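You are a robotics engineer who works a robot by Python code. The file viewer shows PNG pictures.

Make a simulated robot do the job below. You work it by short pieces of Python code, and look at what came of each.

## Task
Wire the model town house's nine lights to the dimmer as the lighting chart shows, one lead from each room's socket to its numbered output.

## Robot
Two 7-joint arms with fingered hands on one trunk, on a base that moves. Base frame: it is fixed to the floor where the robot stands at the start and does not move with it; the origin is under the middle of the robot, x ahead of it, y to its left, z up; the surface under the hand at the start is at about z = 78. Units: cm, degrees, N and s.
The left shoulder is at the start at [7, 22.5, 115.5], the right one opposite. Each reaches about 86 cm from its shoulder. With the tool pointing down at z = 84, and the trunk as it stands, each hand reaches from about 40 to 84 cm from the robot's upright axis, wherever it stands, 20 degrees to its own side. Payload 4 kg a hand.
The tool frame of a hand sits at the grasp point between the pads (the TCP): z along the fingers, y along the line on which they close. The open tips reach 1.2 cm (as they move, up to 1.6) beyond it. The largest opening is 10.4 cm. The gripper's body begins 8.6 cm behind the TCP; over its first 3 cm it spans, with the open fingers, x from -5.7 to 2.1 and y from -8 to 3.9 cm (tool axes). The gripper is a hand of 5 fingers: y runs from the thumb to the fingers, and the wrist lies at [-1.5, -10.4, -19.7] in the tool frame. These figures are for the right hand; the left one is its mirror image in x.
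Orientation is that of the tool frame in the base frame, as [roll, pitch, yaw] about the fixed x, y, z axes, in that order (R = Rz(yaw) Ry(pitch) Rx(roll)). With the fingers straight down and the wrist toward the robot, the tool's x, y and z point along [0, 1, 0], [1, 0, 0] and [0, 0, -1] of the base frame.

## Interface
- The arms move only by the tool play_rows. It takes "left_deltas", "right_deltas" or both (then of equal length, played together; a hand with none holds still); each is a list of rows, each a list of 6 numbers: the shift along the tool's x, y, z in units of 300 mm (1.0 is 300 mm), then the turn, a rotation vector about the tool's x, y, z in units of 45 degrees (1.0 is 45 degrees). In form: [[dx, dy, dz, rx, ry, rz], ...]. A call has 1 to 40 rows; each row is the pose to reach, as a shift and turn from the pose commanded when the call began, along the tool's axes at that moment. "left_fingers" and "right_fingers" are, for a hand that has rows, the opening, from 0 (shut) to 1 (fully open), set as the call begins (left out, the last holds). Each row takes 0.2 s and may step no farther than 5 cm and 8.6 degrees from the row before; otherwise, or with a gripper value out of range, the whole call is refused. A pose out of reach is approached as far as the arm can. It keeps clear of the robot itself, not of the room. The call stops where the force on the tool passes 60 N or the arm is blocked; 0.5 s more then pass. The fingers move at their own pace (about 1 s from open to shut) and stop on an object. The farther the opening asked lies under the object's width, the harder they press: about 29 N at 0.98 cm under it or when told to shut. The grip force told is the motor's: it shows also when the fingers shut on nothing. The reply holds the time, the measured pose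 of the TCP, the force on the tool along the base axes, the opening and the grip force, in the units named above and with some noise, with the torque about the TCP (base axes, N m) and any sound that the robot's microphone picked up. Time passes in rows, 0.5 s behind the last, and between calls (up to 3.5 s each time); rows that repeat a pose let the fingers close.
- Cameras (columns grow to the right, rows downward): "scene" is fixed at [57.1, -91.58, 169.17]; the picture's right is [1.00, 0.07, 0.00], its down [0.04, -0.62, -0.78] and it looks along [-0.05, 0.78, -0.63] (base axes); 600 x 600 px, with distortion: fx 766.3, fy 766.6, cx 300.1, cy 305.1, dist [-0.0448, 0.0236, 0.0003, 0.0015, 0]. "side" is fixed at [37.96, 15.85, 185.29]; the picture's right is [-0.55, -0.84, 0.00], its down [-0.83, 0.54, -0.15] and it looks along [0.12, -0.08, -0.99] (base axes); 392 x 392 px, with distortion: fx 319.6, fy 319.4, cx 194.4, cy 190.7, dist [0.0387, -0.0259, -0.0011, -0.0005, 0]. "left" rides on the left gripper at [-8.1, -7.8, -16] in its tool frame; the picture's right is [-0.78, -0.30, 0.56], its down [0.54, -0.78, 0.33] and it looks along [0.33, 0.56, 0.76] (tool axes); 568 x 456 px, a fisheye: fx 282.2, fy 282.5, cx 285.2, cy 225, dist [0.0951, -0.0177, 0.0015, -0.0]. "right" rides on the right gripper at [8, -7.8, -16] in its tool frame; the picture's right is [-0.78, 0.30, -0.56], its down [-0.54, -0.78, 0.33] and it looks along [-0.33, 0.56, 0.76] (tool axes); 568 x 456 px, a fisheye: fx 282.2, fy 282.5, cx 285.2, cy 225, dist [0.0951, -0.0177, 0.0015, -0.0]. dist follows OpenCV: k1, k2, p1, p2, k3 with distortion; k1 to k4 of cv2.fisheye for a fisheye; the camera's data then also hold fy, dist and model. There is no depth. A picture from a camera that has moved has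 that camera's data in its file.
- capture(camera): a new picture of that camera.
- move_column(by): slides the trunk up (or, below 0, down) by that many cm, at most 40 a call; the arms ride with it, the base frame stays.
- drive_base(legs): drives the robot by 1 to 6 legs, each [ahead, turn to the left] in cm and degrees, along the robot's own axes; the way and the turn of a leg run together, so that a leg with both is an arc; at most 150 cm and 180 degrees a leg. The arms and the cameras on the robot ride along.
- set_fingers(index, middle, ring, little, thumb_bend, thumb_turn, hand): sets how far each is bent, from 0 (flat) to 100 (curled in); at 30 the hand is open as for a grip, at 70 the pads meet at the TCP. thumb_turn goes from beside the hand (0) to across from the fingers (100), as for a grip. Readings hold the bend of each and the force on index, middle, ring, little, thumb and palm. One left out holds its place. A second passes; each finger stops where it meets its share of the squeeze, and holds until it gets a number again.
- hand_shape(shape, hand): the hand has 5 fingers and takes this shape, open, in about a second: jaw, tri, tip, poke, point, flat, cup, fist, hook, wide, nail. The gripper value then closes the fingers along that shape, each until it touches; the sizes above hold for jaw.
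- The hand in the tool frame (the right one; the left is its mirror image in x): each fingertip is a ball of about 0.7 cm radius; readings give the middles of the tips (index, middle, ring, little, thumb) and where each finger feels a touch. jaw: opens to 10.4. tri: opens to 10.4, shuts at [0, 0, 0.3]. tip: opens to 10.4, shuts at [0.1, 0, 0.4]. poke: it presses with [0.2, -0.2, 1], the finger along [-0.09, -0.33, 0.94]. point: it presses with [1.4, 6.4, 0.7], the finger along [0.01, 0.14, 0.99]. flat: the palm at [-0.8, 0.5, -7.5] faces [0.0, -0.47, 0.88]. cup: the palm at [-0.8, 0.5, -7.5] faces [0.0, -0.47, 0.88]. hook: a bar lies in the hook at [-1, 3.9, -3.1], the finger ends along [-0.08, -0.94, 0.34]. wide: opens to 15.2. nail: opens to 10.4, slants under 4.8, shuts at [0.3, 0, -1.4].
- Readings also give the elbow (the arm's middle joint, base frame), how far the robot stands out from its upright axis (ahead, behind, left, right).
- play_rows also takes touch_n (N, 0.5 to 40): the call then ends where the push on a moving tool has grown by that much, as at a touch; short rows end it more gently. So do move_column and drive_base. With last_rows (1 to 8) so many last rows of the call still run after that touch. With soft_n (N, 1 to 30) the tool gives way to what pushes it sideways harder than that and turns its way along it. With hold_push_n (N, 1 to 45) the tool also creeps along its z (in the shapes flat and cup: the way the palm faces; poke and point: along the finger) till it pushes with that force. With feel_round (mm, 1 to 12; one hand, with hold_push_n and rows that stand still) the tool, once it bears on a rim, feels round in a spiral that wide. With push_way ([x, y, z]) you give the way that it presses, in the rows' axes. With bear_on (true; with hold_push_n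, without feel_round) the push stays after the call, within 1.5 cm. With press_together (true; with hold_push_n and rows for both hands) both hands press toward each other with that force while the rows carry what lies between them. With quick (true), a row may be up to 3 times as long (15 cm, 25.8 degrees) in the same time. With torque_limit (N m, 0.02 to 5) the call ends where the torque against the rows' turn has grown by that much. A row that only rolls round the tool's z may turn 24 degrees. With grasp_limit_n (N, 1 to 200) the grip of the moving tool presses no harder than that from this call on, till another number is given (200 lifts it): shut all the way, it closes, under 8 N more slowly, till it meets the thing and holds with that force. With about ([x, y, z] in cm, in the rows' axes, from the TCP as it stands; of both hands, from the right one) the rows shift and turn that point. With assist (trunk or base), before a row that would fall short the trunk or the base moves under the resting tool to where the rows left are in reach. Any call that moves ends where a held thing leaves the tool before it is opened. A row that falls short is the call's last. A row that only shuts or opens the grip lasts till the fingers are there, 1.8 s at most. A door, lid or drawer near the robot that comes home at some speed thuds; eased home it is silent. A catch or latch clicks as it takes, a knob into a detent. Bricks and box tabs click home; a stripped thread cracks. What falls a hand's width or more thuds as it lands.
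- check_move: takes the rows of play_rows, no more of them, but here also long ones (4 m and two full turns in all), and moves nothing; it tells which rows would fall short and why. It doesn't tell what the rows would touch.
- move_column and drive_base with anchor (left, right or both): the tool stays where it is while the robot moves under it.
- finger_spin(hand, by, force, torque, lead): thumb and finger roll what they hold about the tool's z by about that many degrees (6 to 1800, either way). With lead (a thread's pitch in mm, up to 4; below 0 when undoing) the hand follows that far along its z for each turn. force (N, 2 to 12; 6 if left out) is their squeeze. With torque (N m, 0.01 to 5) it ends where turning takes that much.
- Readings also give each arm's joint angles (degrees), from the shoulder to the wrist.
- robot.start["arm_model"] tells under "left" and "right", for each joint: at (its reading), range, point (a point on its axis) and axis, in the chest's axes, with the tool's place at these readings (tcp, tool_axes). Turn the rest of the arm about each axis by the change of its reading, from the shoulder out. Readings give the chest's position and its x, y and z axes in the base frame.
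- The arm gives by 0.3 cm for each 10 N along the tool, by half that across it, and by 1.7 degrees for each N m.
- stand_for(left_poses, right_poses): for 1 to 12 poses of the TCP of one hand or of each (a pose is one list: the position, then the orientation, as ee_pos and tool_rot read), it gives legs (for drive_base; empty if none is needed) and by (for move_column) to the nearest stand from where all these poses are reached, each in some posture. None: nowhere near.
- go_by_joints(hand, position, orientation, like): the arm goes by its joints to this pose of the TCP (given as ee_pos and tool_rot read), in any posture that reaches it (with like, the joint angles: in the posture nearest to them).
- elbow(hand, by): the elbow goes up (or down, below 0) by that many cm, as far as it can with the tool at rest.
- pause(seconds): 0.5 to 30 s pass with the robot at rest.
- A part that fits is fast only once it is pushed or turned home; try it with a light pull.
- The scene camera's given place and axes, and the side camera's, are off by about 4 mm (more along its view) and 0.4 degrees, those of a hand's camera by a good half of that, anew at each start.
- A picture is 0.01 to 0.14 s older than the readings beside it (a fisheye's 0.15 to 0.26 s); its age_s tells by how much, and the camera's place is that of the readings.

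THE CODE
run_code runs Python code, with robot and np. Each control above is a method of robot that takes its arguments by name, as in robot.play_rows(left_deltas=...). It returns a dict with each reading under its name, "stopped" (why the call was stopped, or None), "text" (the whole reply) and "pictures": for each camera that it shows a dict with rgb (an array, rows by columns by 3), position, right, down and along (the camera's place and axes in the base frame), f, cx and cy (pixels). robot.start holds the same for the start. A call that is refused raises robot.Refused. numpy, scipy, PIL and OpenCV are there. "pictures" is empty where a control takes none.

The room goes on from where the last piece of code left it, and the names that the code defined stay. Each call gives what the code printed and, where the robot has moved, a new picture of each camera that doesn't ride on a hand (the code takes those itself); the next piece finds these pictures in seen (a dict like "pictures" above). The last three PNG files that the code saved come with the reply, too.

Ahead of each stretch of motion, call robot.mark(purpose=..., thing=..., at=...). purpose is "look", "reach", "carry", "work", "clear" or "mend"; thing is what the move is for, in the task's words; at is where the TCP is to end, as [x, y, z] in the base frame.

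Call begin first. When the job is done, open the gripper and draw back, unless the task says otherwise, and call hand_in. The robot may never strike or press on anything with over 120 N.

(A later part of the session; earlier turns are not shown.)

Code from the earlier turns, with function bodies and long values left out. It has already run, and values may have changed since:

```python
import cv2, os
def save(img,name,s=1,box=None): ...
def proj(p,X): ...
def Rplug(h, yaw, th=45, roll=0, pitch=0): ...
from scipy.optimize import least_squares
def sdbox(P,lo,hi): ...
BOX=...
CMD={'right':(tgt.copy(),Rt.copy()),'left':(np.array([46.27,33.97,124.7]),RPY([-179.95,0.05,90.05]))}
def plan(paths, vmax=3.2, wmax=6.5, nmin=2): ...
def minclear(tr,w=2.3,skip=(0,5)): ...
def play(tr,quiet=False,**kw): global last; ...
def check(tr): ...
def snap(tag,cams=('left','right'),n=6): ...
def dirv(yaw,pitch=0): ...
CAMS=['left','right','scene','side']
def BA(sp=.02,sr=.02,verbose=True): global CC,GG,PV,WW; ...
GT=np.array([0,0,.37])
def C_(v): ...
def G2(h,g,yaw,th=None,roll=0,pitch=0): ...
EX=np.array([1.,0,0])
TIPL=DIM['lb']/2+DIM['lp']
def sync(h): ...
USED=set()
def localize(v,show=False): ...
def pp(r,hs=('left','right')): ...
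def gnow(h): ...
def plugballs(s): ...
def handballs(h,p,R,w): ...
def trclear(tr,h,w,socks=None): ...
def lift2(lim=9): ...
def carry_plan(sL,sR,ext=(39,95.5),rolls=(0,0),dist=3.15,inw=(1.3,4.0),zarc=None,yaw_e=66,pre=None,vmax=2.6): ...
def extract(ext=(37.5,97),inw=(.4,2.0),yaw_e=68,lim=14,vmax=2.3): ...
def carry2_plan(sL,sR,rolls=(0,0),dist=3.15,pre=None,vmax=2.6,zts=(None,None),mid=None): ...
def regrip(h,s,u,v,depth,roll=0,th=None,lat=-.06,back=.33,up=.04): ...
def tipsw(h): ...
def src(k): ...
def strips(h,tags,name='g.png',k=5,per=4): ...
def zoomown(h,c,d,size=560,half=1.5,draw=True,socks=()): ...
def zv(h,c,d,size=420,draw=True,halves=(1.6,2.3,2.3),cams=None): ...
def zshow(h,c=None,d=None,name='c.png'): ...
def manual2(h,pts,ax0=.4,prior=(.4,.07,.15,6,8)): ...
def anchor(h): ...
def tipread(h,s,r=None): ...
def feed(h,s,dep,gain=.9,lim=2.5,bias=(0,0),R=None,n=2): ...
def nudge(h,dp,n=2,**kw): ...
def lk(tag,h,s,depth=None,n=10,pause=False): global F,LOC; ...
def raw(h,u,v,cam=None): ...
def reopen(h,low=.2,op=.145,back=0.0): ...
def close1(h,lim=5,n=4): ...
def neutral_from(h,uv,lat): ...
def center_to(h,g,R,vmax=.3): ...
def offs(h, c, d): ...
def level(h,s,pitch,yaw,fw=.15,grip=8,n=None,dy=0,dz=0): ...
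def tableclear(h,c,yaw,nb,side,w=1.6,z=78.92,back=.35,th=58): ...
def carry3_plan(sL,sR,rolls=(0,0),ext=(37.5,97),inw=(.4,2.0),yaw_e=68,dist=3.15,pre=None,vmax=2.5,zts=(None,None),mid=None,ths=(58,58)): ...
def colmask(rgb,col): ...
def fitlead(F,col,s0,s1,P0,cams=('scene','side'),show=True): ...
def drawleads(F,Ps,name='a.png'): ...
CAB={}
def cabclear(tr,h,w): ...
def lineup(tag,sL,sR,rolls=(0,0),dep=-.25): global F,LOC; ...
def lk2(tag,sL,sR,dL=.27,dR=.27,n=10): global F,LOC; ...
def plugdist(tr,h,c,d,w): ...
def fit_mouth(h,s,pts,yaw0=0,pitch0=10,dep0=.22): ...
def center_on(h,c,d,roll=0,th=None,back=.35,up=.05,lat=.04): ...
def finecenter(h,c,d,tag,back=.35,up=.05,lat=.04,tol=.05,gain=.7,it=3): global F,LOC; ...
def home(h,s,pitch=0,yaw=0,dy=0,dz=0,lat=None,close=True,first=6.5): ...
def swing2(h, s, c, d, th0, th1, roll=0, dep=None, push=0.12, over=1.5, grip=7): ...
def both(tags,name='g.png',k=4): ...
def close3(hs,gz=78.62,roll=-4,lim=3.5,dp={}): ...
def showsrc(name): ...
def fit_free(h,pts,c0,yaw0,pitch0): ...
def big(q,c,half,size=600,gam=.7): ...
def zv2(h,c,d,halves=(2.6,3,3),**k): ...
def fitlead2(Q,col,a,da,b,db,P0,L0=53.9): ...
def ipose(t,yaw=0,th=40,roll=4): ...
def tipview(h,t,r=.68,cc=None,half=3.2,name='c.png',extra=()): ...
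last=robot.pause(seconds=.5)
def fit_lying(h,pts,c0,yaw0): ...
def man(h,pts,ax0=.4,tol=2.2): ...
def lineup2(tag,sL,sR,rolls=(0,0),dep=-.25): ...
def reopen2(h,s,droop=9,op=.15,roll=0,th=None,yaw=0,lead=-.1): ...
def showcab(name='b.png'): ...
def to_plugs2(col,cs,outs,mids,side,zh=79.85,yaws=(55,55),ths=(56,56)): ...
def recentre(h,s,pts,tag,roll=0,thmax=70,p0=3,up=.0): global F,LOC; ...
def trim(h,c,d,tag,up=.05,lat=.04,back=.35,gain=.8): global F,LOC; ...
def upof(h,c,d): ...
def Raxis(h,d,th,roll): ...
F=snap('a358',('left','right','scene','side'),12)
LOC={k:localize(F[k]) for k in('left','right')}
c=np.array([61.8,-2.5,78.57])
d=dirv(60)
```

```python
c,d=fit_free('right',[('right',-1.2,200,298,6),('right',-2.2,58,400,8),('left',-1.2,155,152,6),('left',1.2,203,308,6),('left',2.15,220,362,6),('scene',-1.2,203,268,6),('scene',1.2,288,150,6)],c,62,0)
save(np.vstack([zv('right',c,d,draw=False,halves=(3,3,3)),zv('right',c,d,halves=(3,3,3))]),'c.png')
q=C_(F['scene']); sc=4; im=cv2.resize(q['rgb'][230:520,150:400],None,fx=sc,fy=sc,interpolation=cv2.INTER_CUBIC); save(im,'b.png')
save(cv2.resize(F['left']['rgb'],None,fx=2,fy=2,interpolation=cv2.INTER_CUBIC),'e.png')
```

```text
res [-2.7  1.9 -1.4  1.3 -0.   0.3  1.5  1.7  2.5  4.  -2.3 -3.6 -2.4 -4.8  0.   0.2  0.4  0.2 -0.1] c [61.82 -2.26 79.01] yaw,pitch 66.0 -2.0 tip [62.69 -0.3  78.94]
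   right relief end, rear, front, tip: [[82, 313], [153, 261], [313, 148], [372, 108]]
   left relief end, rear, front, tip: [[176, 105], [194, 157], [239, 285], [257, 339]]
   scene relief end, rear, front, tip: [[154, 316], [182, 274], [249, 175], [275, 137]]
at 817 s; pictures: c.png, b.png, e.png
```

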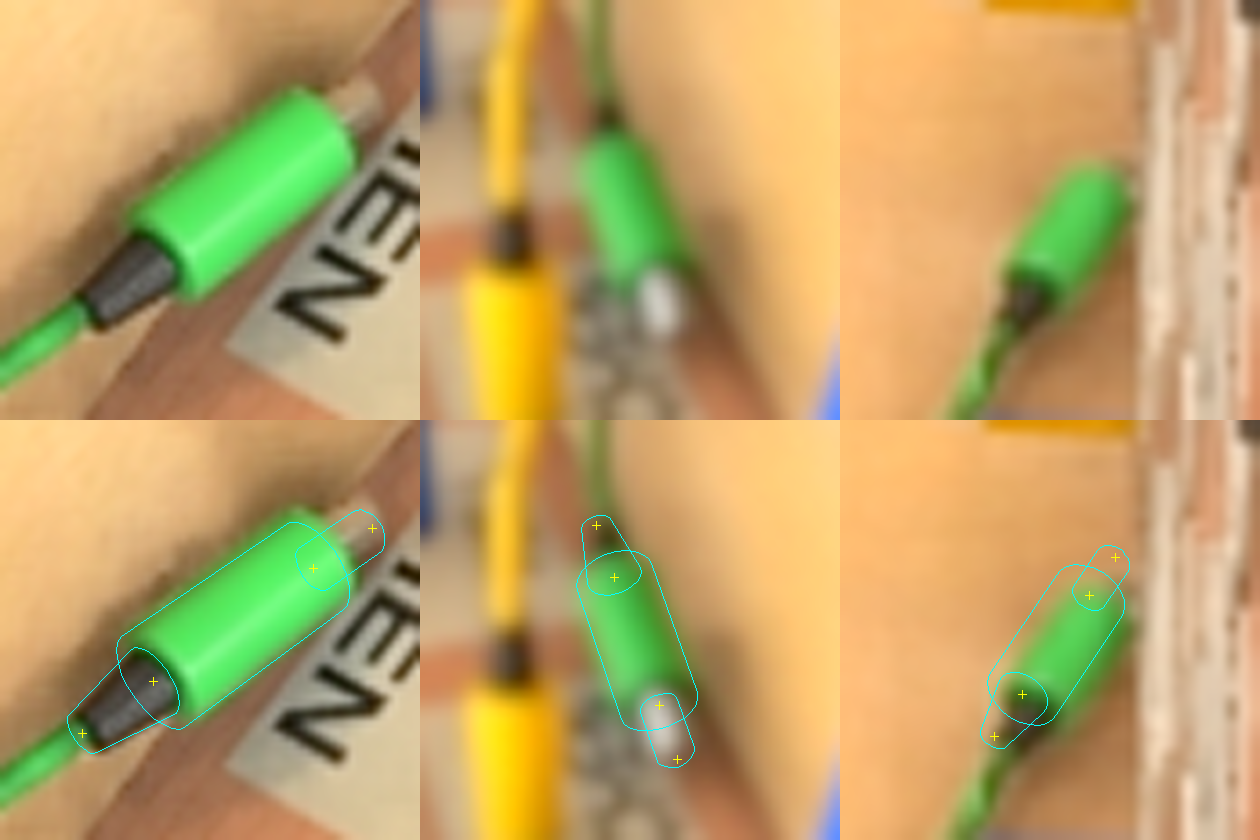

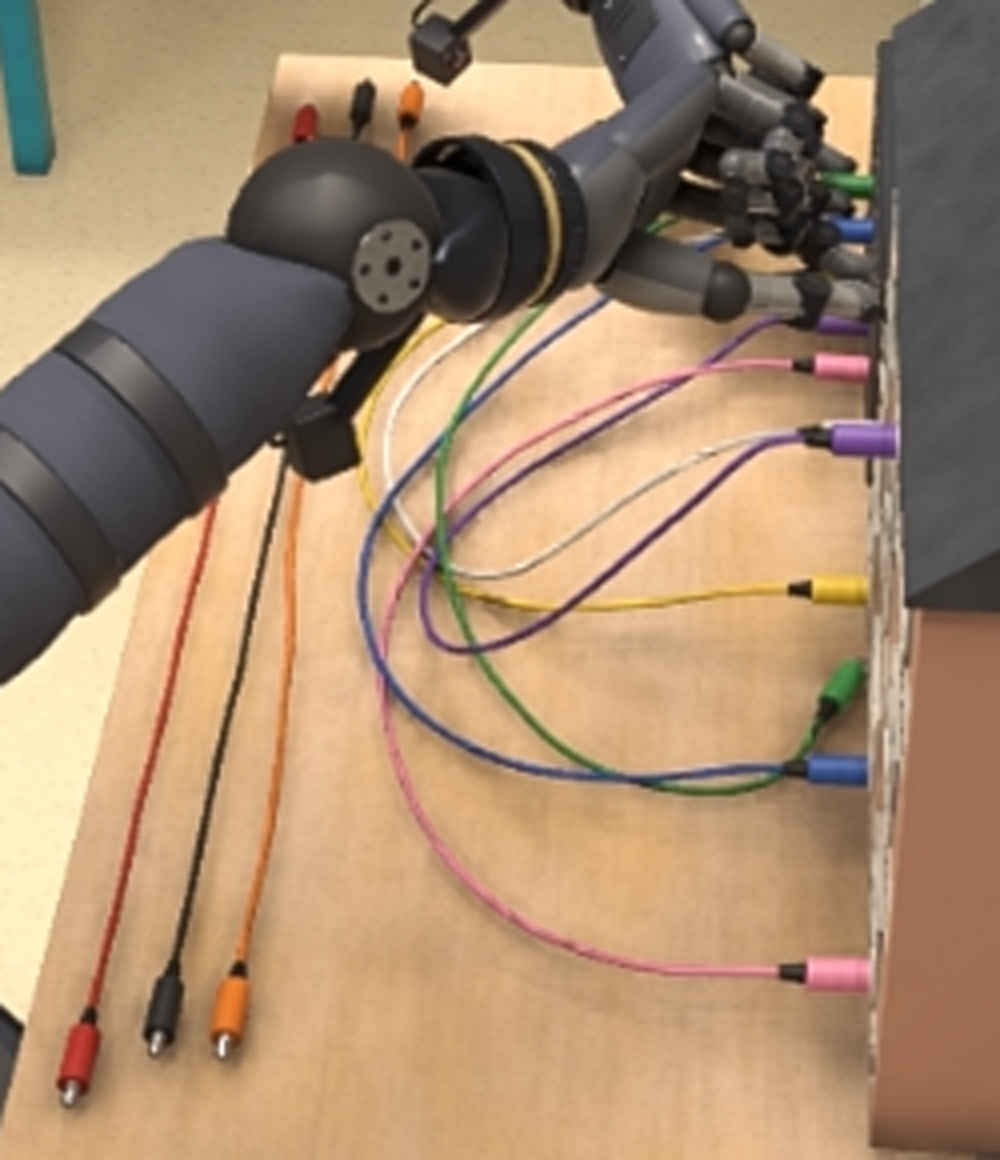

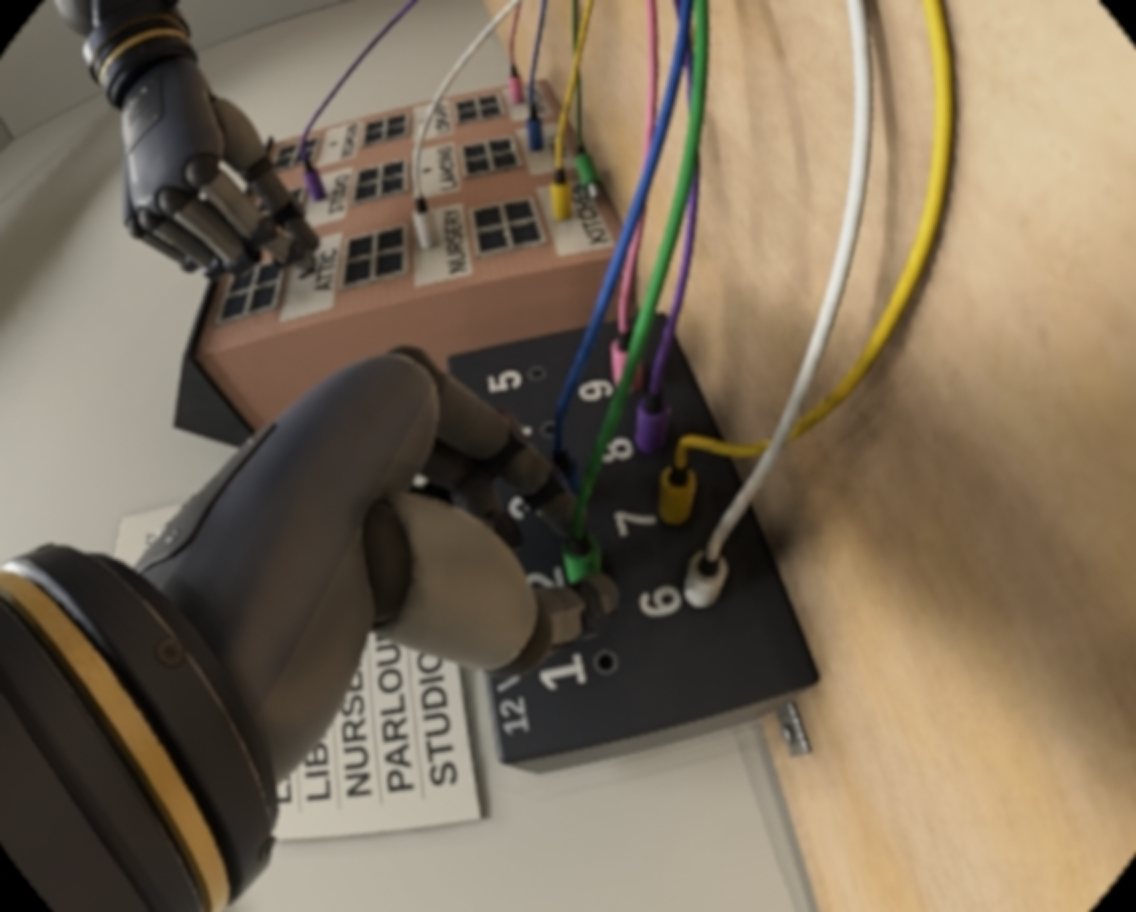

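```python
showsrc('handpts'); showsrc('topview')
q=C_(F['scene'])
px=np.array([(822,722),(808,750),(785,775),(750,788),(710,791),(660,786),(610,772),(560,745),(510,697),(480,655),(457,605),(443,550),(438,490),(445,440),(470,390),(500,350),(540,312)])/4-.375+[150,230]
def onz(q,uv,z):
    f=lambda x: proj(q,np.array([x[0],x[1],z]))-uv
    return np.r_[least_squares(f,[55,0]).x,z]
for uv in px: print(onz(q,uv,78.3).round(1),onz(q,uv,80).round(1))
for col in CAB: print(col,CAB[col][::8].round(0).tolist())
```

```text
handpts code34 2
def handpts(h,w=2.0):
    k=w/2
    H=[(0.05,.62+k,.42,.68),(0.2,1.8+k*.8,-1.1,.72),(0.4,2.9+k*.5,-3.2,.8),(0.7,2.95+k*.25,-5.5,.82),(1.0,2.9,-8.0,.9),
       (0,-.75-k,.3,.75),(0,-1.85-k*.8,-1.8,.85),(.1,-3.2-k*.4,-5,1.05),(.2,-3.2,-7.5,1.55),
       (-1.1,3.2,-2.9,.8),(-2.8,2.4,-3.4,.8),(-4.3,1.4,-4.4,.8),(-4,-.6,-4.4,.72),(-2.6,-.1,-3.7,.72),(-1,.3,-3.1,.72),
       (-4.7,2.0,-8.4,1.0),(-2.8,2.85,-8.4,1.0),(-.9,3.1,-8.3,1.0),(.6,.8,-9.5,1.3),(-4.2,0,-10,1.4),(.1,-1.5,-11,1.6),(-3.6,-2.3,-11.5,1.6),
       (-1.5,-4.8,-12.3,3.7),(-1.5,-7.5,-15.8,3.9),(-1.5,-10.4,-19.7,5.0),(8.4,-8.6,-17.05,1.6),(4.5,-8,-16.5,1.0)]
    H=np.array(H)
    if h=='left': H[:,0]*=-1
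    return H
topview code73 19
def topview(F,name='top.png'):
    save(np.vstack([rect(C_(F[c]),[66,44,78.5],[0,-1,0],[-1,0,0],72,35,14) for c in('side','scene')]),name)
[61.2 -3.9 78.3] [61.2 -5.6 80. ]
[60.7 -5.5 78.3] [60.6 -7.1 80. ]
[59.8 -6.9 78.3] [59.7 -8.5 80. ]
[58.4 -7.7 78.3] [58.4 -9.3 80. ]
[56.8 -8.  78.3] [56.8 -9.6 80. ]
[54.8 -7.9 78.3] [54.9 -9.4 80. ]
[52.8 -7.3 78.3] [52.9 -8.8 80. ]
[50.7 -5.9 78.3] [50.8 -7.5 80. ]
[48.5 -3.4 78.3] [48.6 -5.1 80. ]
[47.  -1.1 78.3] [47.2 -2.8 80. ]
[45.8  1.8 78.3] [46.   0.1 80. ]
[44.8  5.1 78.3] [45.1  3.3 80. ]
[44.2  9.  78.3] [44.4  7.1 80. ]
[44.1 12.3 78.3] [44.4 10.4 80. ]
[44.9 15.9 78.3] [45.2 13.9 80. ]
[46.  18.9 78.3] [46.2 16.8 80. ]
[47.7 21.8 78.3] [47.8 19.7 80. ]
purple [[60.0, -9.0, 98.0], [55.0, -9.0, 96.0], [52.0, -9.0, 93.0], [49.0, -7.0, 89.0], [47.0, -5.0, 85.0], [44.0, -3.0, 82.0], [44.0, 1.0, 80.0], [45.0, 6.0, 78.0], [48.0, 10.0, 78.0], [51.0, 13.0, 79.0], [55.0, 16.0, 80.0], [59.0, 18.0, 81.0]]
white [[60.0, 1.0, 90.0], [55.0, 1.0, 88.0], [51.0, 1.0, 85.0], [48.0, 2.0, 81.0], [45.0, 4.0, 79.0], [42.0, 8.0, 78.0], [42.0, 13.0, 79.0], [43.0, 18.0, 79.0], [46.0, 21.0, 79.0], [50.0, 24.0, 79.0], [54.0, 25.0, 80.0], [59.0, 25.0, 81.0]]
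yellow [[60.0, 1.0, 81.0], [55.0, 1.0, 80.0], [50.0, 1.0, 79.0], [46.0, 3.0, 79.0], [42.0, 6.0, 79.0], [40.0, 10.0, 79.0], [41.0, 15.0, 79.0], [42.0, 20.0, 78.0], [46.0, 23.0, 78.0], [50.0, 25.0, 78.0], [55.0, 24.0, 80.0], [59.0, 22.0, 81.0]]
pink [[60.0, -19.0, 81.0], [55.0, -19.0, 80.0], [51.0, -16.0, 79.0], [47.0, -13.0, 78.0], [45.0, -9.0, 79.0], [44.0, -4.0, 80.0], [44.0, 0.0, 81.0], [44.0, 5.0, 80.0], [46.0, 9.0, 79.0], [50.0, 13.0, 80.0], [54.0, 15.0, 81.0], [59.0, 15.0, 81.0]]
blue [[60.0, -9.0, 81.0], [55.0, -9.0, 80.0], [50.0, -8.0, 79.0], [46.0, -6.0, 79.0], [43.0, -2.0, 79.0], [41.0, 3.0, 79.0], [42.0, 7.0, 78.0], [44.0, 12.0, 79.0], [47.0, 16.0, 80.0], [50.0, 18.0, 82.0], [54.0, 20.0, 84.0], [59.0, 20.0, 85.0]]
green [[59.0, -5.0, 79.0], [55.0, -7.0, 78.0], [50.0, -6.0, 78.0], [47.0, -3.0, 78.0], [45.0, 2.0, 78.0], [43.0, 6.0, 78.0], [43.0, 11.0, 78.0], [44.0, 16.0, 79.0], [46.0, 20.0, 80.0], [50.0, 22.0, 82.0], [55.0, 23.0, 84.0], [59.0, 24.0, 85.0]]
at 817 s; pictures: none, as the robot has not moved
```

```python
from scipy.interpolate import splprep,splev
gp=np.array([onz(q,uv,z) for uv,z in zip(px,[78.7,78.6,78.4,78.25,78.2,78.2,78.2,78.3,78.5,78.9,79.4,79.8,80,80.2,80.6,81.2,82])])
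tck,u=splprep(np.vstack([gp,[[51,23.4,83.2],[55,23.6,84.5],[59.6,23.58,85.13]]]).T,s=.05); CAB['green']=np.array(splev(np.linspace(0,1,90),tck)).T
def room(h,p,R,w,skipcab=('green',)):
    P,rr=handballs(h,p,R,w); out={}
    for n,(lo,hi) in BOX.items():
        if n!='table': out[n]=(sdbox(P,lo,hi)-rr).min()
    for s in USED:
        B=plugballs(s)[:10]; out[s]=(np.linalg.norm(P[:,None]-B[None,:,:3],axis=2)-rr[:,None]-B[None,:,3]).min()
    for col,C in CAB.items():
        if col not in skipcab: out[col]=(np.linalg.norm(P[:,None]-C[None],axis=2)-rr[:,None]-.17).min()
    return {k:round(float(v),2) for k,v in out.items() if v<.8}
print(BOX.keys())
Cg=CAB['green']
for i in (1,2,3,4,6,16,19,22):
    g=Cg[i]; t=Cg[i-1]-Cg[i+1]; hd=np.degrees(np.arctan2(t[1],t[0])); res=[]
    for yaw in np.arange(-60,41,5):
        if abs(yaw-hd)>52: continue
        for th in(30,35,40,45,50,58,65):
            R=Rplug('right',yaw,th,0); p=np.r_[g[:2],78.68]-R@GT; o=room('right',p,R,2.4)
            cost=sum((3 if k not in CAB else (.3 if k in('purple','white') else 1))*max(0,.4-v) for k,v in o.items())+abs(yaw-hd)*.01
            res.append((round(cost,2),yaw,th,o))
    res.sort(key=lambda x:x[0]); print(i,g.round(1),'heading',round(hd)); [print('    ',r_) for r_ in res[:3]]
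```

```text
dict_keys(['dimmer', 'house', 'roof', 'wall', 'table'])
1 [61.1 -5.  78.7] heading 75
     (np.float64(2.72), np.int64(25), 65, {'house': 0.41, 'HALL': -0.11, 'blue': -0.29})
     (np.float64(3.3), np.int64(30), 65, {'house': 0.25, 'HALL': -0.23, 'blue': -0.11})
     (np.float64(3.57), np.int64(35), 65, {'house': 0.11, 'HALL': -0.22, 'blue': -0.04})
2 [60.9 -5.6 78.6] heading 65
     (np.float64(1.35), np.int64(15), 65, {'HALL': 0.35, 'blue': -0.3})
     (np.float64(1.56), np.int64(20), 65, {'house': 0.78, 'HALL': 0.19, 'blue': -0.08})
     (np.float64(1.57), np.int64(25), 65, {'house': 0.62, 'HALL': 0.11, 'blue': 0.1})
3 [60.6 -6.1 78.6] heading 56
     (np.float64(0.4), np.int64(25), 65, {'HALL': 0.37, 'blue': 0.41})
     (np.float64(0.44), np.int64(30), 65, {'house': 0.77, 'HALL': 0.34, 'blue': 0.5})
     (np.float64(0.5), np.int64(20), 65, {'HALL': 0.41, 'blue': 0.26})
4 [60.2 -6.6 78.5] heading 46
     (np.float64(0.11), np.int64(35), 65, {'HALL': 0.56, 'blue': 0.4})
     (np.float64(0.16), np.int64(30), 65, {'HALL': 0.61, 'blue': 0.75})
     (np.float64(0.21), np.int64(25), 65, {'HALL': 0.63, 'blue': 0.69})
6 [59.2 -7.3 78.3] heading 30
     (np.float64(0.0), np.int64(30), 45, {'HALL': 0.45, 'blue': 0.55})
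     (np.float64(0.0), np.int64(30), 50, {'HALL': 0.62, 'blue': 0.56})
     (np.float64(0.05), np.int64(25), 45, {'HALL': 0.53, 'blue': 0.53})
16 [53.2 -7.3 78.2] heading -22
     (np.float64(0.54), np.int64(-10), 65, {'purple': 0.11, 'pink': 0.67, 'blue': 0.06})
     (np.float64(0.6), np.int64(25), 65, {'purple': 0.58, 'blue': 0.27})
     (np.float64(0.65), np.int64(-5), 65, {'purple': -0.26, 'pink': 0.47, 'blue': 0.12})
19 [51.6 -6.5 78.2] heading -32
     (np.float64(1.08), np.int64(-20), 40, {'purple': 0.43, 'blue': -0.56})
     (np.float64(1.1), np.int64(-20), 45, {'purple': 0.49, 'blue': -0.58})
     (np.float64(1.12), np.int64(-30), 50, {'purple': 0.34, 'blue': -0.68})
22 [50.1 -5.4 78.3] heading -41
     (np.float64(0.96), np.int64(-35), 50, {'purple': 0.31, 'white': 0.43, 'blue': -0.47})
     (np.float64(0.98), np.int64(-35), 45, {'purple': 0.22, 'white': 0.52, 'blue': -0.46})
     (np.float64(0.99), np.int64(-40), 35, {'purple': -0.24, 'white': 0.48, 'blue': -0.39})
at 817 s; pictures: none, as the robot has not moved
```

```python
import linecache,inspect
showsrc('showsrc')
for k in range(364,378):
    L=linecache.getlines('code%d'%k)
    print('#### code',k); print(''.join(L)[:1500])
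```

```text
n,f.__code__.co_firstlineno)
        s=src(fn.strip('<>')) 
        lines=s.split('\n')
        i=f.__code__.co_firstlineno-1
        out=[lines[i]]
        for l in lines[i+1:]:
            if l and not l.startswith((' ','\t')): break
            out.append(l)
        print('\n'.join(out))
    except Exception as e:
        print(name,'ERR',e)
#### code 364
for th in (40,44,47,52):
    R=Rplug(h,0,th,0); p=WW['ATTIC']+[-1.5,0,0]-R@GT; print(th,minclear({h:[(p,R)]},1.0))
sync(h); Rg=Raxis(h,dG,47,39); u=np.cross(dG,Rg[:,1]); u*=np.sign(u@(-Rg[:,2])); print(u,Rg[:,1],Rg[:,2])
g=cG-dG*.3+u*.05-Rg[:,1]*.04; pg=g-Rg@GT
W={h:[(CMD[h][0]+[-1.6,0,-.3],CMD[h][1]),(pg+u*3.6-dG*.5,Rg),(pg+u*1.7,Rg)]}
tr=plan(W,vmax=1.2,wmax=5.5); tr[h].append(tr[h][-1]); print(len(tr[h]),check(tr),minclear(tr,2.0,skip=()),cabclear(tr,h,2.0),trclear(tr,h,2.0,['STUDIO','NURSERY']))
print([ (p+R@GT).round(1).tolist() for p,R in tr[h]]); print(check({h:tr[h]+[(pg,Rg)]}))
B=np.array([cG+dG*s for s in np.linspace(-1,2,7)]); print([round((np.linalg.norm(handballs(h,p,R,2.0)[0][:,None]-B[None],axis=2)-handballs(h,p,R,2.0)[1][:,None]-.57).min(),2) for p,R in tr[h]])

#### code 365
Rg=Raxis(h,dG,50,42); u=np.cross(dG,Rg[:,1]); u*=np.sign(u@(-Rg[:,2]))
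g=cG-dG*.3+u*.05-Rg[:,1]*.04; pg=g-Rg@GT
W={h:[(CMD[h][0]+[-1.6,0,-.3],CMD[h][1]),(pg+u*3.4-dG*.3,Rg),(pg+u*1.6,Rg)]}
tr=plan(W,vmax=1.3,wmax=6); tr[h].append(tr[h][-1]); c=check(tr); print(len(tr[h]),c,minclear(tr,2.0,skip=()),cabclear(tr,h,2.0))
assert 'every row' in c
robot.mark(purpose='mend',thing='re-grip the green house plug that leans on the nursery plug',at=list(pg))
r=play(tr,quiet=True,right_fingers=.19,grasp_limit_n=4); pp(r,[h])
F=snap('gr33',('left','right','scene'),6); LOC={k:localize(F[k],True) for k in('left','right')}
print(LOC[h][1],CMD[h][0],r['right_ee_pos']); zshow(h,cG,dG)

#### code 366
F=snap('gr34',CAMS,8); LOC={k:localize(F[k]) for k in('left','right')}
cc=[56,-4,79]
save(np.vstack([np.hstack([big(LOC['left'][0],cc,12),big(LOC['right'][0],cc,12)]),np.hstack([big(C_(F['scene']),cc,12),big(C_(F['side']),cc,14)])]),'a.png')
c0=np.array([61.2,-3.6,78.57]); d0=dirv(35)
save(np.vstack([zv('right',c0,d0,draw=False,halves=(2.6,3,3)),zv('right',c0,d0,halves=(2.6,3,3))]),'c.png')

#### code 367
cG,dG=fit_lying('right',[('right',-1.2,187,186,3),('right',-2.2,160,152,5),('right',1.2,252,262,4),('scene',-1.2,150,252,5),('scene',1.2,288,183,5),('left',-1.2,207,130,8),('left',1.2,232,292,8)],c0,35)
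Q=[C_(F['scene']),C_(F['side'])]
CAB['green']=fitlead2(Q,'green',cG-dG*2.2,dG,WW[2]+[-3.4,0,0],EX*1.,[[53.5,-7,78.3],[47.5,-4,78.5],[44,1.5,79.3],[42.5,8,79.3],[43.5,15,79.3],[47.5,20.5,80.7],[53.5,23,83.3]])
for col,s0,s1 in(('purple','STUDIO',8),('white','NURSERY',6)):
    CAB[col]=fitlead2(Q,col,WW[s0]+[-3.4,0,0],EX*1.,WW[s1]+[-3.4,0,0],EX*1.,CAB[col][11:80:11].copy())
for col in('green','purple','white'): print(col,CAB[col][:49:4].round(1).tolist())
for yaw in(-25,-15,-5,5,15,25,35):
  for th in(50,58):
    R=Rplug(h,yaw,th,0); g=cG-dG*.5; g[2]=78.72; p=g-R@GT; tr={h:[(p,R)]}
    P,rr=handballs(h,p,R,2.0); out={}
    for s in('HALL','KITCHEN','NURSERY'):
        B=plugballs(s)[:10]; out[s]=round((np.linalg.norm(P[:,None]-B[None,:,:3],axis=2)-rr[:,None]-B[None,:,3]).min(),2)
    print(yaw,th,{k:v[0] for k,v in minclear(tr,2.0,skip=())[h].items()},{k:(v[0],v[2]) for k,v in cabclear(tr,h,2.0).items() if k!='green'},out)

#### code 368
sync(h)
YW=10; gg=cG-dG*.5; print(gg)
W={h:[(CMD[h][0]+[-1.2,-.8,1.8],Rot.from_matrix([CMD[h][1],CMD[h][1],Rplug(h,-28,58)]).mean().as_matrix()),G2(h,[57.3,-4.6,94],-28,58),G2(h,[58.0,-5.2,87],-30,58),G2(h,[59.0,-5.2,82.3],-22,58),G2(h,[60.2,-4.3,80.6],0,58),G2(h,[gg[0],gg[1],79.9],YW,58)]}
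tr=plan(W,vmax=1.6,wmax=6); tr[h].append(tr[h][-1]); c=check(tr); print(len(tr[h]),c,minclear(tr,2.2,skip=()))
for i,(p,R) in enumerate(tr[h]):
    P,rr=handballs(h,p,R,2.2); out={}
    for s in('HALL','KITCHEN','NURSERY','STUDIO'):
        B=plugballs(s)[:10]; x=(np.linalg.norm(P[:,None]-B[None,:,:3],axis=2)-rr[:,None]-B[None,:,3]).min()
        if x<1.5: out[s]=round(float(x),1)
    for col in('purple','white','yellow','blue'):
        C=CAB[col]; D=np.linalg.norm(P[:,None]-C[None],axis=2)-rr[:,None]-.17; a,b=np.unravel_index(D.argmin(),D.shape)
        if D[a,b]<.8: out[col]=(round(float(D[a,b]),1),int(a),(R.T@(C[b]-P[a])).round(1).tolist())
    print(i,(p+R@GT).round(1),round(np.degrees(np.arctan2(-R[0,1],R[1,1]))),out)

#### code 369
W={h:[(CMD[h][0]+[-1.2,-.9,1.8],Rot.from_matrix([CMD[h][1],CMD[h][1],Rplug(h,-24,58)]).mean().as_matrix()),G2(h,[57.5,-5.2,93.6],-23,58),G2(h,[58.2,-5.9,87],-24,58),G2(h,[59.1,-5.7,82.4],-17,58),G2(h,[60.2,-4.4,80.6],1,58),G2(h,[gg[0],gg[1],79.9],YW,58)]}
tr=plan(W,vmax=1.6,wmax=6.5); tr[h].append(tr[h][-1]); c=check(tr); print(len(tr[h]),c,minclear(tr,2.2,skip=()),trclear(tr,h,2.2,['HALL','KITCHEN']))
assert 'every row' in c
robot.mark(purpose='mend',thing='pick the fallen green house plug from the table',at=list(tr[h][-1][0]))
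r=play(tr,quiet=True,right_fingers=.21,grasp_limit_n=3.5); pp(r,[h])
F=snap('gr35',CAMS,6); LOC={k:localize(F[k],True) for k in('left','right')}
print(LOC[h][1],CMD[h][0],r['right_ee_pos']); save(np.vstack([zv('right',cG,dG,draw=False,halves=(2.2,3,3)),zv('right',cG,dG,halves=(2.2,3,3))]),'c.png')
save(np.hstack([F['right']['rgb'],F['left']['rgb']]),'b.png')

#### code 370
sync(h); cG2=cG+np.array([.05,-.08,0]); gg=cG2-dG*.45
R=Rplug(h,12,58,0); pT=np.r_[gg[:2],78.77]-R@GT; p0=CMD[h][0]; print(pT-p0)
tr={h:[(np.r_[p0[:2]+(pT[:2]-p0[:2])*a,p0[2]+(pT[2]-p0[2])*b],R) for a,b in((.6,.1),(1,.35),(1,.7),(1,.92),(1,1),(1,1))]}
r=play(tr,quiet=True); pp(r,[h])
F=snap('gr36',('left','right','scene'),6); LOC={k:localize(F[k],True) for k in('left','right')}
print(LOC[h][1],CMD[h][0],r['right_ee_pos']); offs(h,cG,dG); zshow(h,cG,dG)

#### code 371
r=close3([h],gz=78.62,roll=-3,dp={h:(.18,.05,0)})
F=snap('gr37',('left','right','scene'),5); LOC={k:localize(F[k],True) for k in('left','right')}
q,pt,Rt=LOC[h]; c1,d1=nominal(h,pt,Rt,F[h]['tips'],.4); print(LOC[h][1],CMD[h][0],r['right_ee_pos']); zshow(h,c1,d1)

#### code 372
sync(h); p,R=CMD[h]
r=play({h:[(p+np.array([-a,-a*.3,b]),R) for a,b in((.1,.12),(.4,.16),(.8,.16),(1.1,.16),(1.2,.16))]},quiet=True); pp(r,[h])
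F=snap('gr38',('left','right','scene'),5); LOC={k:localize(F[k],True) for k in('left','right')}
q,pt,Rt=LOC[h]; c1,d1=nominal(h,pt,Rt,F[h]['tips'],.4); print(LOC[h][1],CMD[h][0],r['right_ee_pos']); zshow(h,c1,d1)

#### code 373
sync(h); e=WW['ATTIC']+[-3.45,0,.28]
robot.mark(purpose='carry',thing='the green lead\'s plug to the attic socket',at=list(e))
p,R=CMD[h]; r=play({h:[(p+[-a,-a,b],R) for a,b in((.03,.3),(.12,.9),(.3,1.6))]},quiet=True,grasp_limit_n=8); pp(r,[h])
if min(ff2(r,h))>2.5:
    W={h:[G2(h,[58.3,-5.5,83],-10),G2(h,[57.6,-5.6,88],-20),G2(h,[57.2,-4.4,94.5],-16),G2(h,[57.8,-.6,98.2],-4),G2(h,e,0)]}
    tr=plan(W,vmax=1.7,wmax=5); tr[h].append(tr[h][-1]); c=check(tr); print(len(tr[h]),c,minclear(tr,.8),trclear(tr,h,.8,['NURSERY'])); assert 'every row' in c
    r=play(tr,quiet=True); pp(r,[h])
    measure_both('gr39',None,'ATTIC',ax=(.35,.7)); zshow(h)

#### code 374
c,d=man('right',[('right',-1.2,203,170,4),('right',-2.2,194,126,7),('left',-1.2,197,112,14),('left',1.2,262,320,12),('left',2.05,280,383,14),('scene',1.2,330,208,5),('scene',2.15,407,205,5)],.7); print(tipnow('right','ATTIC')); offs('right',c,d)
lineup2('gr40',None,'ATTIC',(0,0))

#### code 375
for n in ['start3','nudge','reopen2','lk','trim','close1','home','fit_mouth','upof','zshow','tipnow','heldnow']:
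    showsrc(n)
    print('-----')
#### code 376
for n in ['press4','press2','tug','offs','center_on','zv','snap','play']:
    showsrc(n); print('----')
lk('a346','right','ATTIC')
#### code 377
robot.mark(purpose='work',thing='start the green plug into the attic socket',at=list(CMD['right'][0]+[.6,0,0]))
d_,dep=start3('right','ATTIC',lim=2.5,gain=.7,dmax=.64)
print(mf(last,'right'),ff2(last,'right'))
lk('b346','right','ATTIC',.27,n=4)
at 817 s; pictures: none, as the robot has not moved
```

```python
robot.mark(purpose='mend',thing='open the empty right hand and ready a three-finger grip',at=list(CMD['right'][0]))
r=robot.set_fingers(index=62,middle=62,thumb_bend=62,hand='right'); last=r
print('\n'.join(l for l in r['text'].split('\n') if l.startswith(('right','t:','stopped','heard','note'))))
F=snap('a360',('left','right','scene'),8); LOC={k:localize(F[k]) for k in('left','right')}
G=gnow('right')
save(np.hstack([big(LOC['right'][0],G,5,500),big(LOC['left'][0],G,7,500),big(C_(F['scene']),G,7,500)]),'d.png')
```

```text
t: 818.3
right_ee_pos: [61.07, 0.57, 97.46]
right_tool_rot: [179.6, 67.9, 179.9]
right_wrist_force: [-0.6, -0.4, -0.2]
right_mean force: [0.08, -0.03, 0.06]
right_torque: [0.01, -0.01, -0.02]
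right_gripper_width: 1.78
right_gripper_force: 0.1
right_shape: fingers
right_bend: [64.0, 89.0, 95.0, 96.0, 63.0, 100.0]
right_finger forces: [0.0, 0.0, 0.0, 0.0, 0.1, 0.1]
right_fingertips: [[0.36, 1.39, 0.45], [-0.91, -0.35, -4.17], [-2.49, -0.67, -5.55], [-3.68, -0.79, -6.2], [0.06, -1.79, 0.31]]
right_joint angles: [27.8, 20.0, -46.8, 100.8, 16.5, -33.5, -58.0]
right_elbow: [22.94, -32.11, 100.04]
at 818 s; pictures: scene, side, d.png
```

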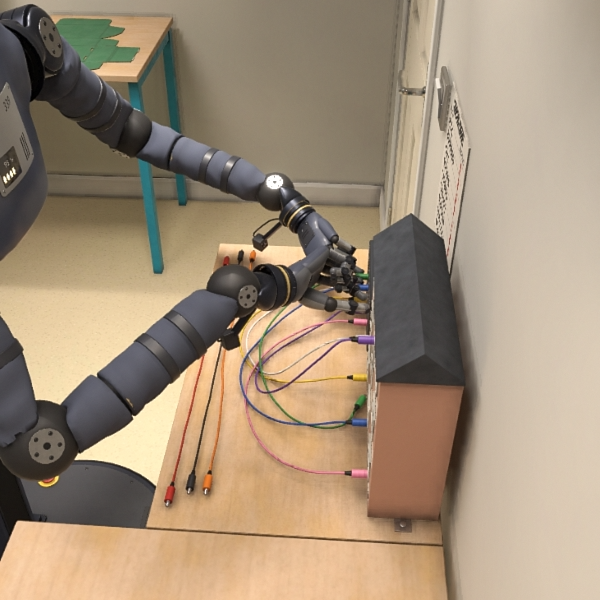

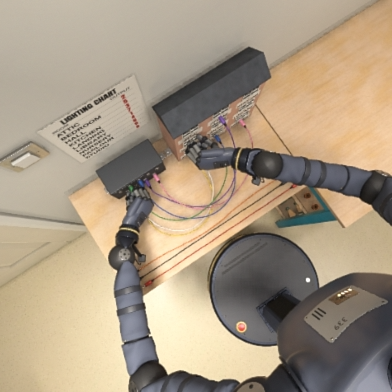

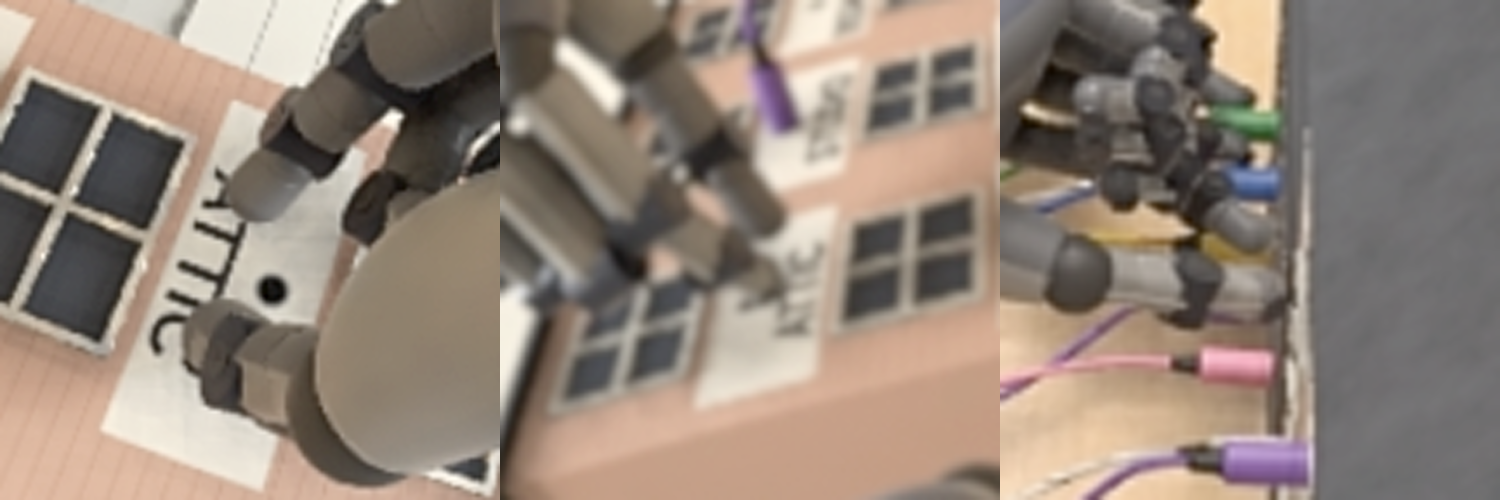

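```python
h='right'; sync(h)
W={h:[G2(h,[59.0,-1.2,97.3],-8,64),G2(h,[57.5,-5.0,93.8],-23,58)]}
tr=plan(W,vmax=1.5,wmax=5); c_=check(tr); print(len(tr[h]),c_,minclear(tr,2.2,skip=()),cabclear(tr,h,2.2),trclear(tr,h,2.2,['NURSERY','STUDIO']))
assert 'every row' in c_
robot.mark(purpose='mend',thing='the fallen green plug\'s cable by the house wall',at=[60,-6.4,79])
r=play(tr,quiet=True,grasp_limit_n=20)
print('\n'.join(l for l in r['text'].split('\n') if l.startswith(('right','t:','stopped','heard','note'))))
```

```text
7 every row is in reach {'right': {'house': (1.52, 0, 0), 'roof': (3.73, 11, 0)}} {'purple': (1.35, 6, [54.0, -9.0, 95.0])} (1.56, 'STUDIO', 'cable', 6)
t: 820.2
right_ee_pos: [57.36, -5.0, 93.98]
right_tool_rot: [-179.5, 58.0, 157.3]
right_wrist_force: [0.6, -0.5, -0.6]
right_torque: [-0.01, -0.02, -0.02]
right_gripper_width: 2.04
right_gripper_force: 0.1
right_shape: fingers
right_bend: [63.0, 76.0, 95.0, 96.0, 63.0, 100.0]
right_finger forces: [0.1, 0.1, 0.0, 0.0, 0.0, 0.1]
right_fingertips: [[0.6, 1.74, 0.4], [-0.95, 0.46, -1.57], [-2.49, -0.67, -5.55], [-3.68, -0.79, -6.2], [0.06, -1.79, 0.31]]
right_joint angles: [14.7, 11.9, -38.3, 108.3, -9.1, -52.8, -39.9]
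right_elbow: [17.04, -28.1, 96.31]
right joints allow a turn about the tool's z of: [30.0, -220.0]
at 820 s; pictures: scene, side
```

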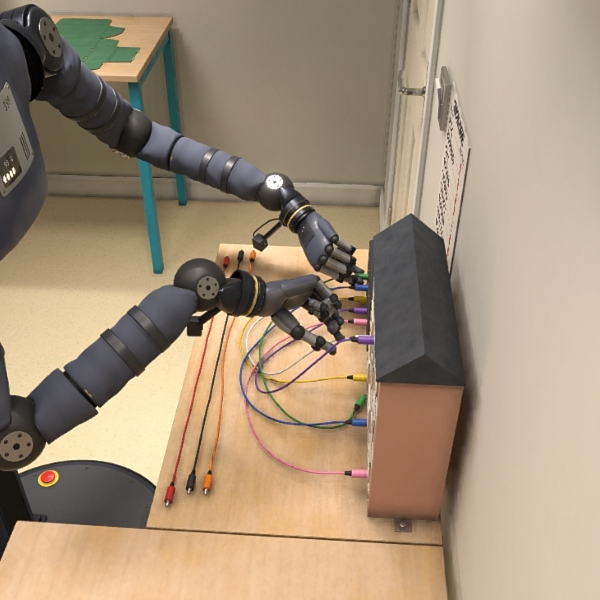

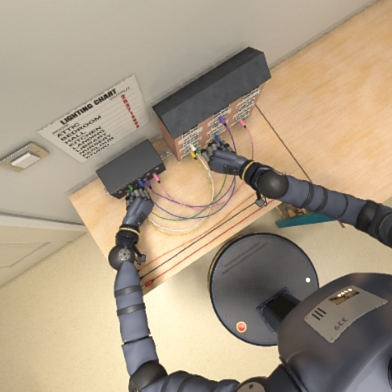

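```python
for gy,gx,hd in((-6.1,60.55,56),(-6.6,60.2,46),(-7.0,59.75,38)):
  for yaw in(-5,5,12):
    for th in(40,48,58):
        R=Rplug('right',yaw,th,0); p=np.r_[gx,gy,78.68]-R@GT; print(gx,gy,yaw,th,room('right',p,R,2.2))
```

```text
60.55 -6.1 -5 40 {'HALL': 0.2, 'purple': -0.01, 'blue': -0.62}
60.55 -6.1 -5 48 {'HALL': 0.53, 'purple': -0.24, 'blue': -0.72}
60.55 -6.1 -5 58 {'purple': -0.1, 'blue': -0.97}
60.55 -6.1 5 40 {'HALL': -0.3, 'blue': -0.78}
60.55 -6.1 5 48 {'HALL': 0.07, 'blue': -0.84}
60.55 -6.1 5 58 {'HALL': 0.52, 'blue': -0.69}
60.55 -6.1 12 40 {'HALL': -0.6, 'blue': -0.86}
60.55 -6.1 12 48 {'HALL': -0.2, 'blue': -0.65}
60.55 -6.1 12 58 {'HALL': 0.27, 'blue': -0.36}
60.2 -6.6 -5 40 {'HALL': 0.34, 'purple': 0.08, 'blue': -0.96}
60.2 -6.6 -5 48 {'HALL': 0.64, 'purple': -0.06, 'blue': -0.78}
60.2 -6.6 -5 58 {'purple': 0.18, 'blue': -0.81}
60.2 -6.6 5 40 {'HALL': -0.02, 'blue': -0.62}
60.2 -6.6 5 48 {'HALL': 0.31, 'blue': -0.47}
60.2 -6.6 5 58 {'HALL': 0.69, 'blue': -0.29}
60.2 -6.6 12 40 {'HALL': -0.25, 'blue': -0.38}
60.2 -6.6 12 48 {'HALL': 0.11, 'blue': -0.26}
60.2 -6.6 12 58 {'HALL': 0.52, 'blue': 0.05}
59.75 -7.0 -5 40 {'HALL': 0.69, 'purple': 0.14, 'blue': -0.52}
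59.75 -7.0 -5 48 {'purple': 0.1, 'blue': -0.52}
59.75 -7.0 -5 58 {'purple': 0.43, 'blue': -0.4}
59.75 -7.0 5 40 {'HALL': 0.39, 'blue': -0.22}
59.75 -7.0 5 48 {'HALL': 0.66, 'blue': -0.11}
59.75 -7.0 5 58 {'blue': 0.05}
59.75 -7.0 12 40 {'HALL': 0.2, 'blue': -0.07}
59.75 -7.0 12 48 {'HALL': 0.49, 'blue': 0.1}
59.75 -7.0 12 58 {'blue': 0.34}
at 820 s; pictures: none, as the robot has not moved
```

```python
W={h:[G2(h,[58.0,-5.7,87],-24,58),G2(h,[58.9,-5.6,82.6],-18,57),G2(h,[59.9,-5.7,80.6],-7,56),G2(h,[60.4,-6.2,80.0],0,56)]}
tr=plan(W,vmax=1.7,wmax=6); tr[h].append(tr[h][-1]); c_=check(tr); print(len(tr[h]),c_)
for p,R in tr[h]: print((p+R@GT).round(1),room(h,p,R,2.2))
assert 'every row' in c_
r=play(tr,quiet=True,right_fingers=.21,grasp_limit_n=8); pp(r,[h]); print(r['right_shape'],r['right_fingertips'])
F=snap('a361',CAMS,6); LOC={k:localize(F[k],True) for k in('left','right')}
G=LOC[h][1]+LOC[h][2]@GT; print(G,gnow(h))
cc=np.array([60.4,-6,78.6])
save(np.hstack([big(LOC['right'][0],cc,5,600),big(LOC['left'][0],cc,6,600),big(C_(F['scene']),cc,6,600)]),'d.png')
```

```text
14 every row is in reach
[57.5 -5.1 93.1] {}
[57.5 -5.3 92.1] {}
[57.6 -5.4 90.9] {'purple': 0.63}
[57.7 -5.6 89.5] {'purple': 0.4}
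[57.9 -5.7 88. ] {'purple': 0.38}
[58.1 -5.7 86.4] {'purple': 0.37, 'white': 0.51}
[58.4 -5.7 84.7] {'purple': -0.07, 'white': 0.12}
[58.7 -5.6 83.2] {'purple': -1.48, 'white': 0.04}
[59.1 -5.6 82. ] {'purple': -2.72, 'white': 0.32}
[59.6 -5.6 81.1] {'purple': -2.8, 'blue': 0.72}
[60.  -5.7 80.5] {'HALL': 0.59, 'purple': -1.73, 'blue': 0.22}
[60.2 -6.  80.2] {'HALL': 0.2, 'purple': -0.76, 'blue': -0.26}
[60.4 -6.2 80. ] {'HALL': -0.11, 'purple': -0.03, 'blue': -0.57}
[60.4 -6.2 80. ] {'HALL': -0.11, 'purple': -0.03, 'blue': -0.57}
right pos [60.03, -6.21, 80.26] w 2.18 g 0.0 ff 0.1 0.1 ang None tips [-0.01, 1.75, 0.4] [0.06, -1.79, 0.31] F [-3.6, 0.0, 1.7] None
tip [[-0.01, 1.75, 0.4], [-0.88, -0.44, -4.76], [-2.49, -0.67, -5.55], [-3.68, -0.79, -6.2], [0.06, -1.79, 0.31]]
  localize left [-0.02  0.    0.02  0.01 -0.01 -0.  ] 11 pts, median err 0.23 max 0.8
  localize right [-0.08  0.06  0.02 -0.03 -0.04 -0.01] 6 pts, median err 0.2 max 0.5
[60.34049519 -6.27519254 80.04214181] [60.4 -6.2 80. ]
at 823 s; pictures: scene, side, d.png
```

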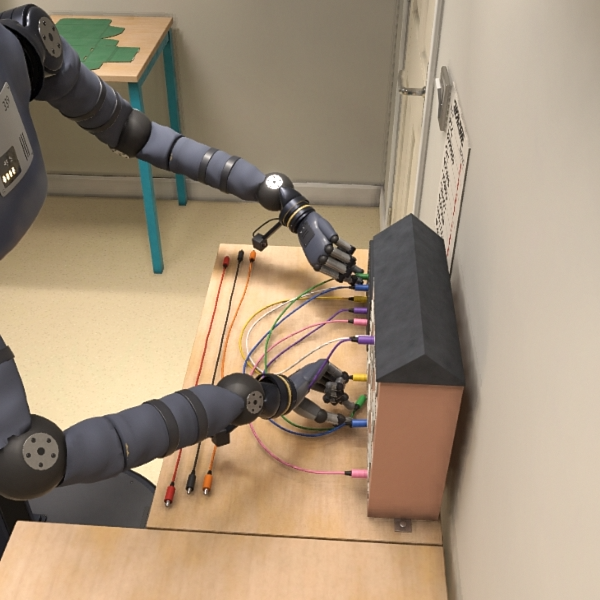

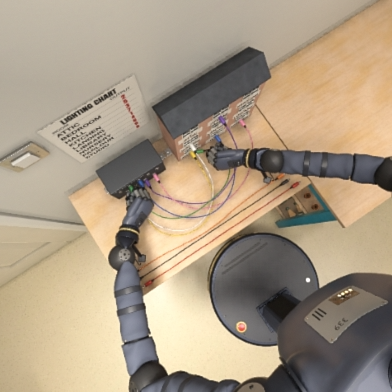

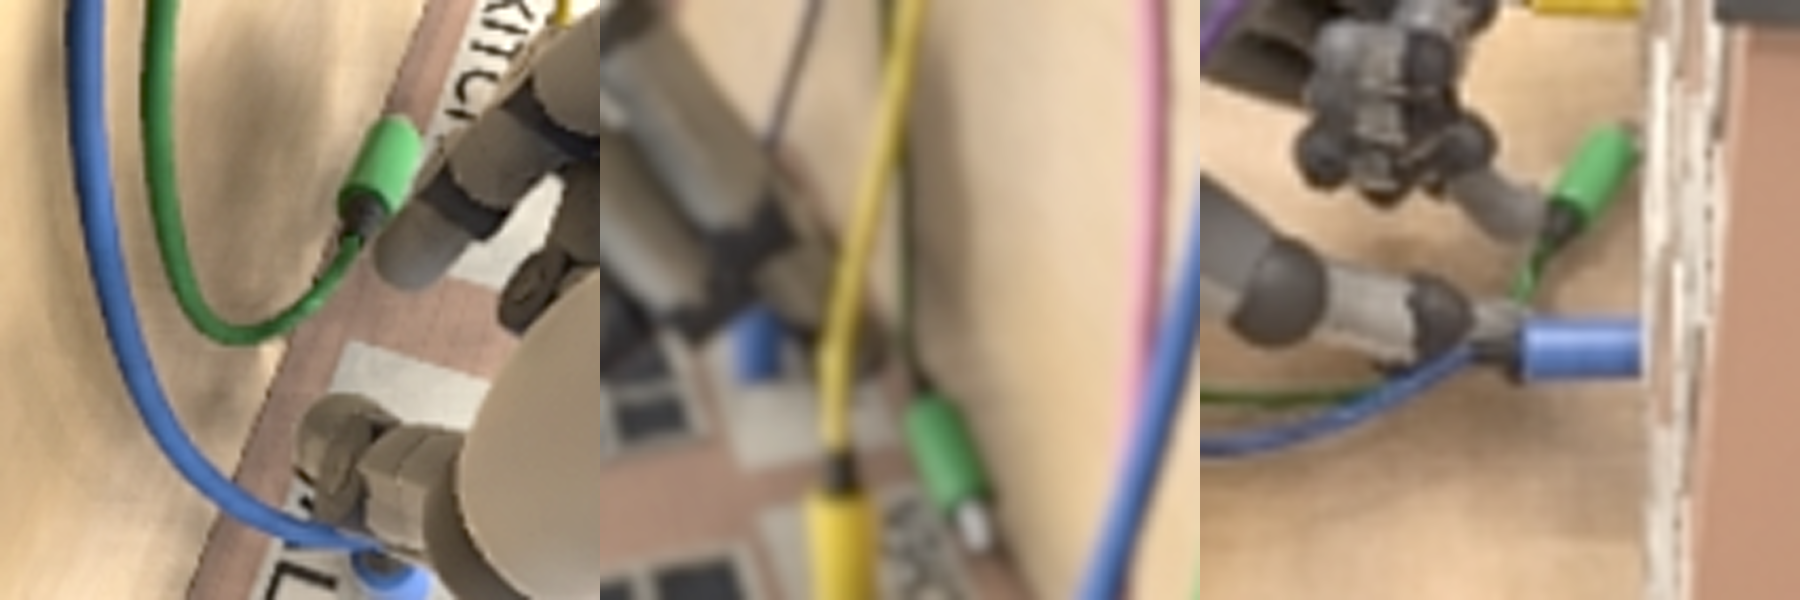

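```python
print('\n'.join(l for l in last['text'].split('\n') if l.startswith(('right','t:','stopped','heard','note'))))
q=C_(F['scene']); sc=4; im=cv2.resize(q['rgb'][280:480,190:400],None,fx=sc,fy=sc,interpolation=cv2.INTER_CUBIC)
save(im,'b.png'); save(np.hstack([cv2.resize(F[k]['rgb'],None,fx=1.5,fy=1.5,interpolation=cv2.INTER_CUBIC) for k in('left','right')]),'e.png')
```

```text
t: 823.3
right_ee_pos: [60.03, -6.21, 80.26]
right_tool_rot: [-179.7, 55.9, 179.9]
right_wrist_force: [-3.6, 0.0, 1.7]
right_torque: [-0.08, 0.01, -0.13]
right_gripper_width: 2.18
right_gripper_force: 0.0
right_shape: tip
right_bend: [62.0, 93.0, 95.0, 96.0, 62.0, 100.0]
right_finger forces: [0.1, 0.1, 0.1, 0.1, 0.1, 0.1]
right_fingertips: [[-0.01, 1.75, 0.4], [-0.88, -0.44, -4.76], [-2.49, -0.67, -5.55], [-3.68, -0.79, -6.2], [0.06, -1.79, 0.31]]
right_joint angles: [32.5, 29.7, -66.4, 80.7, 18.4, -11.4, -40.9]
right_elbow: [23.68, -37.42, 102.77]
right joints allow a turn about the tool's z of: [80.0, -220.0]
at 823 s; pictures: b.png, e.png
```

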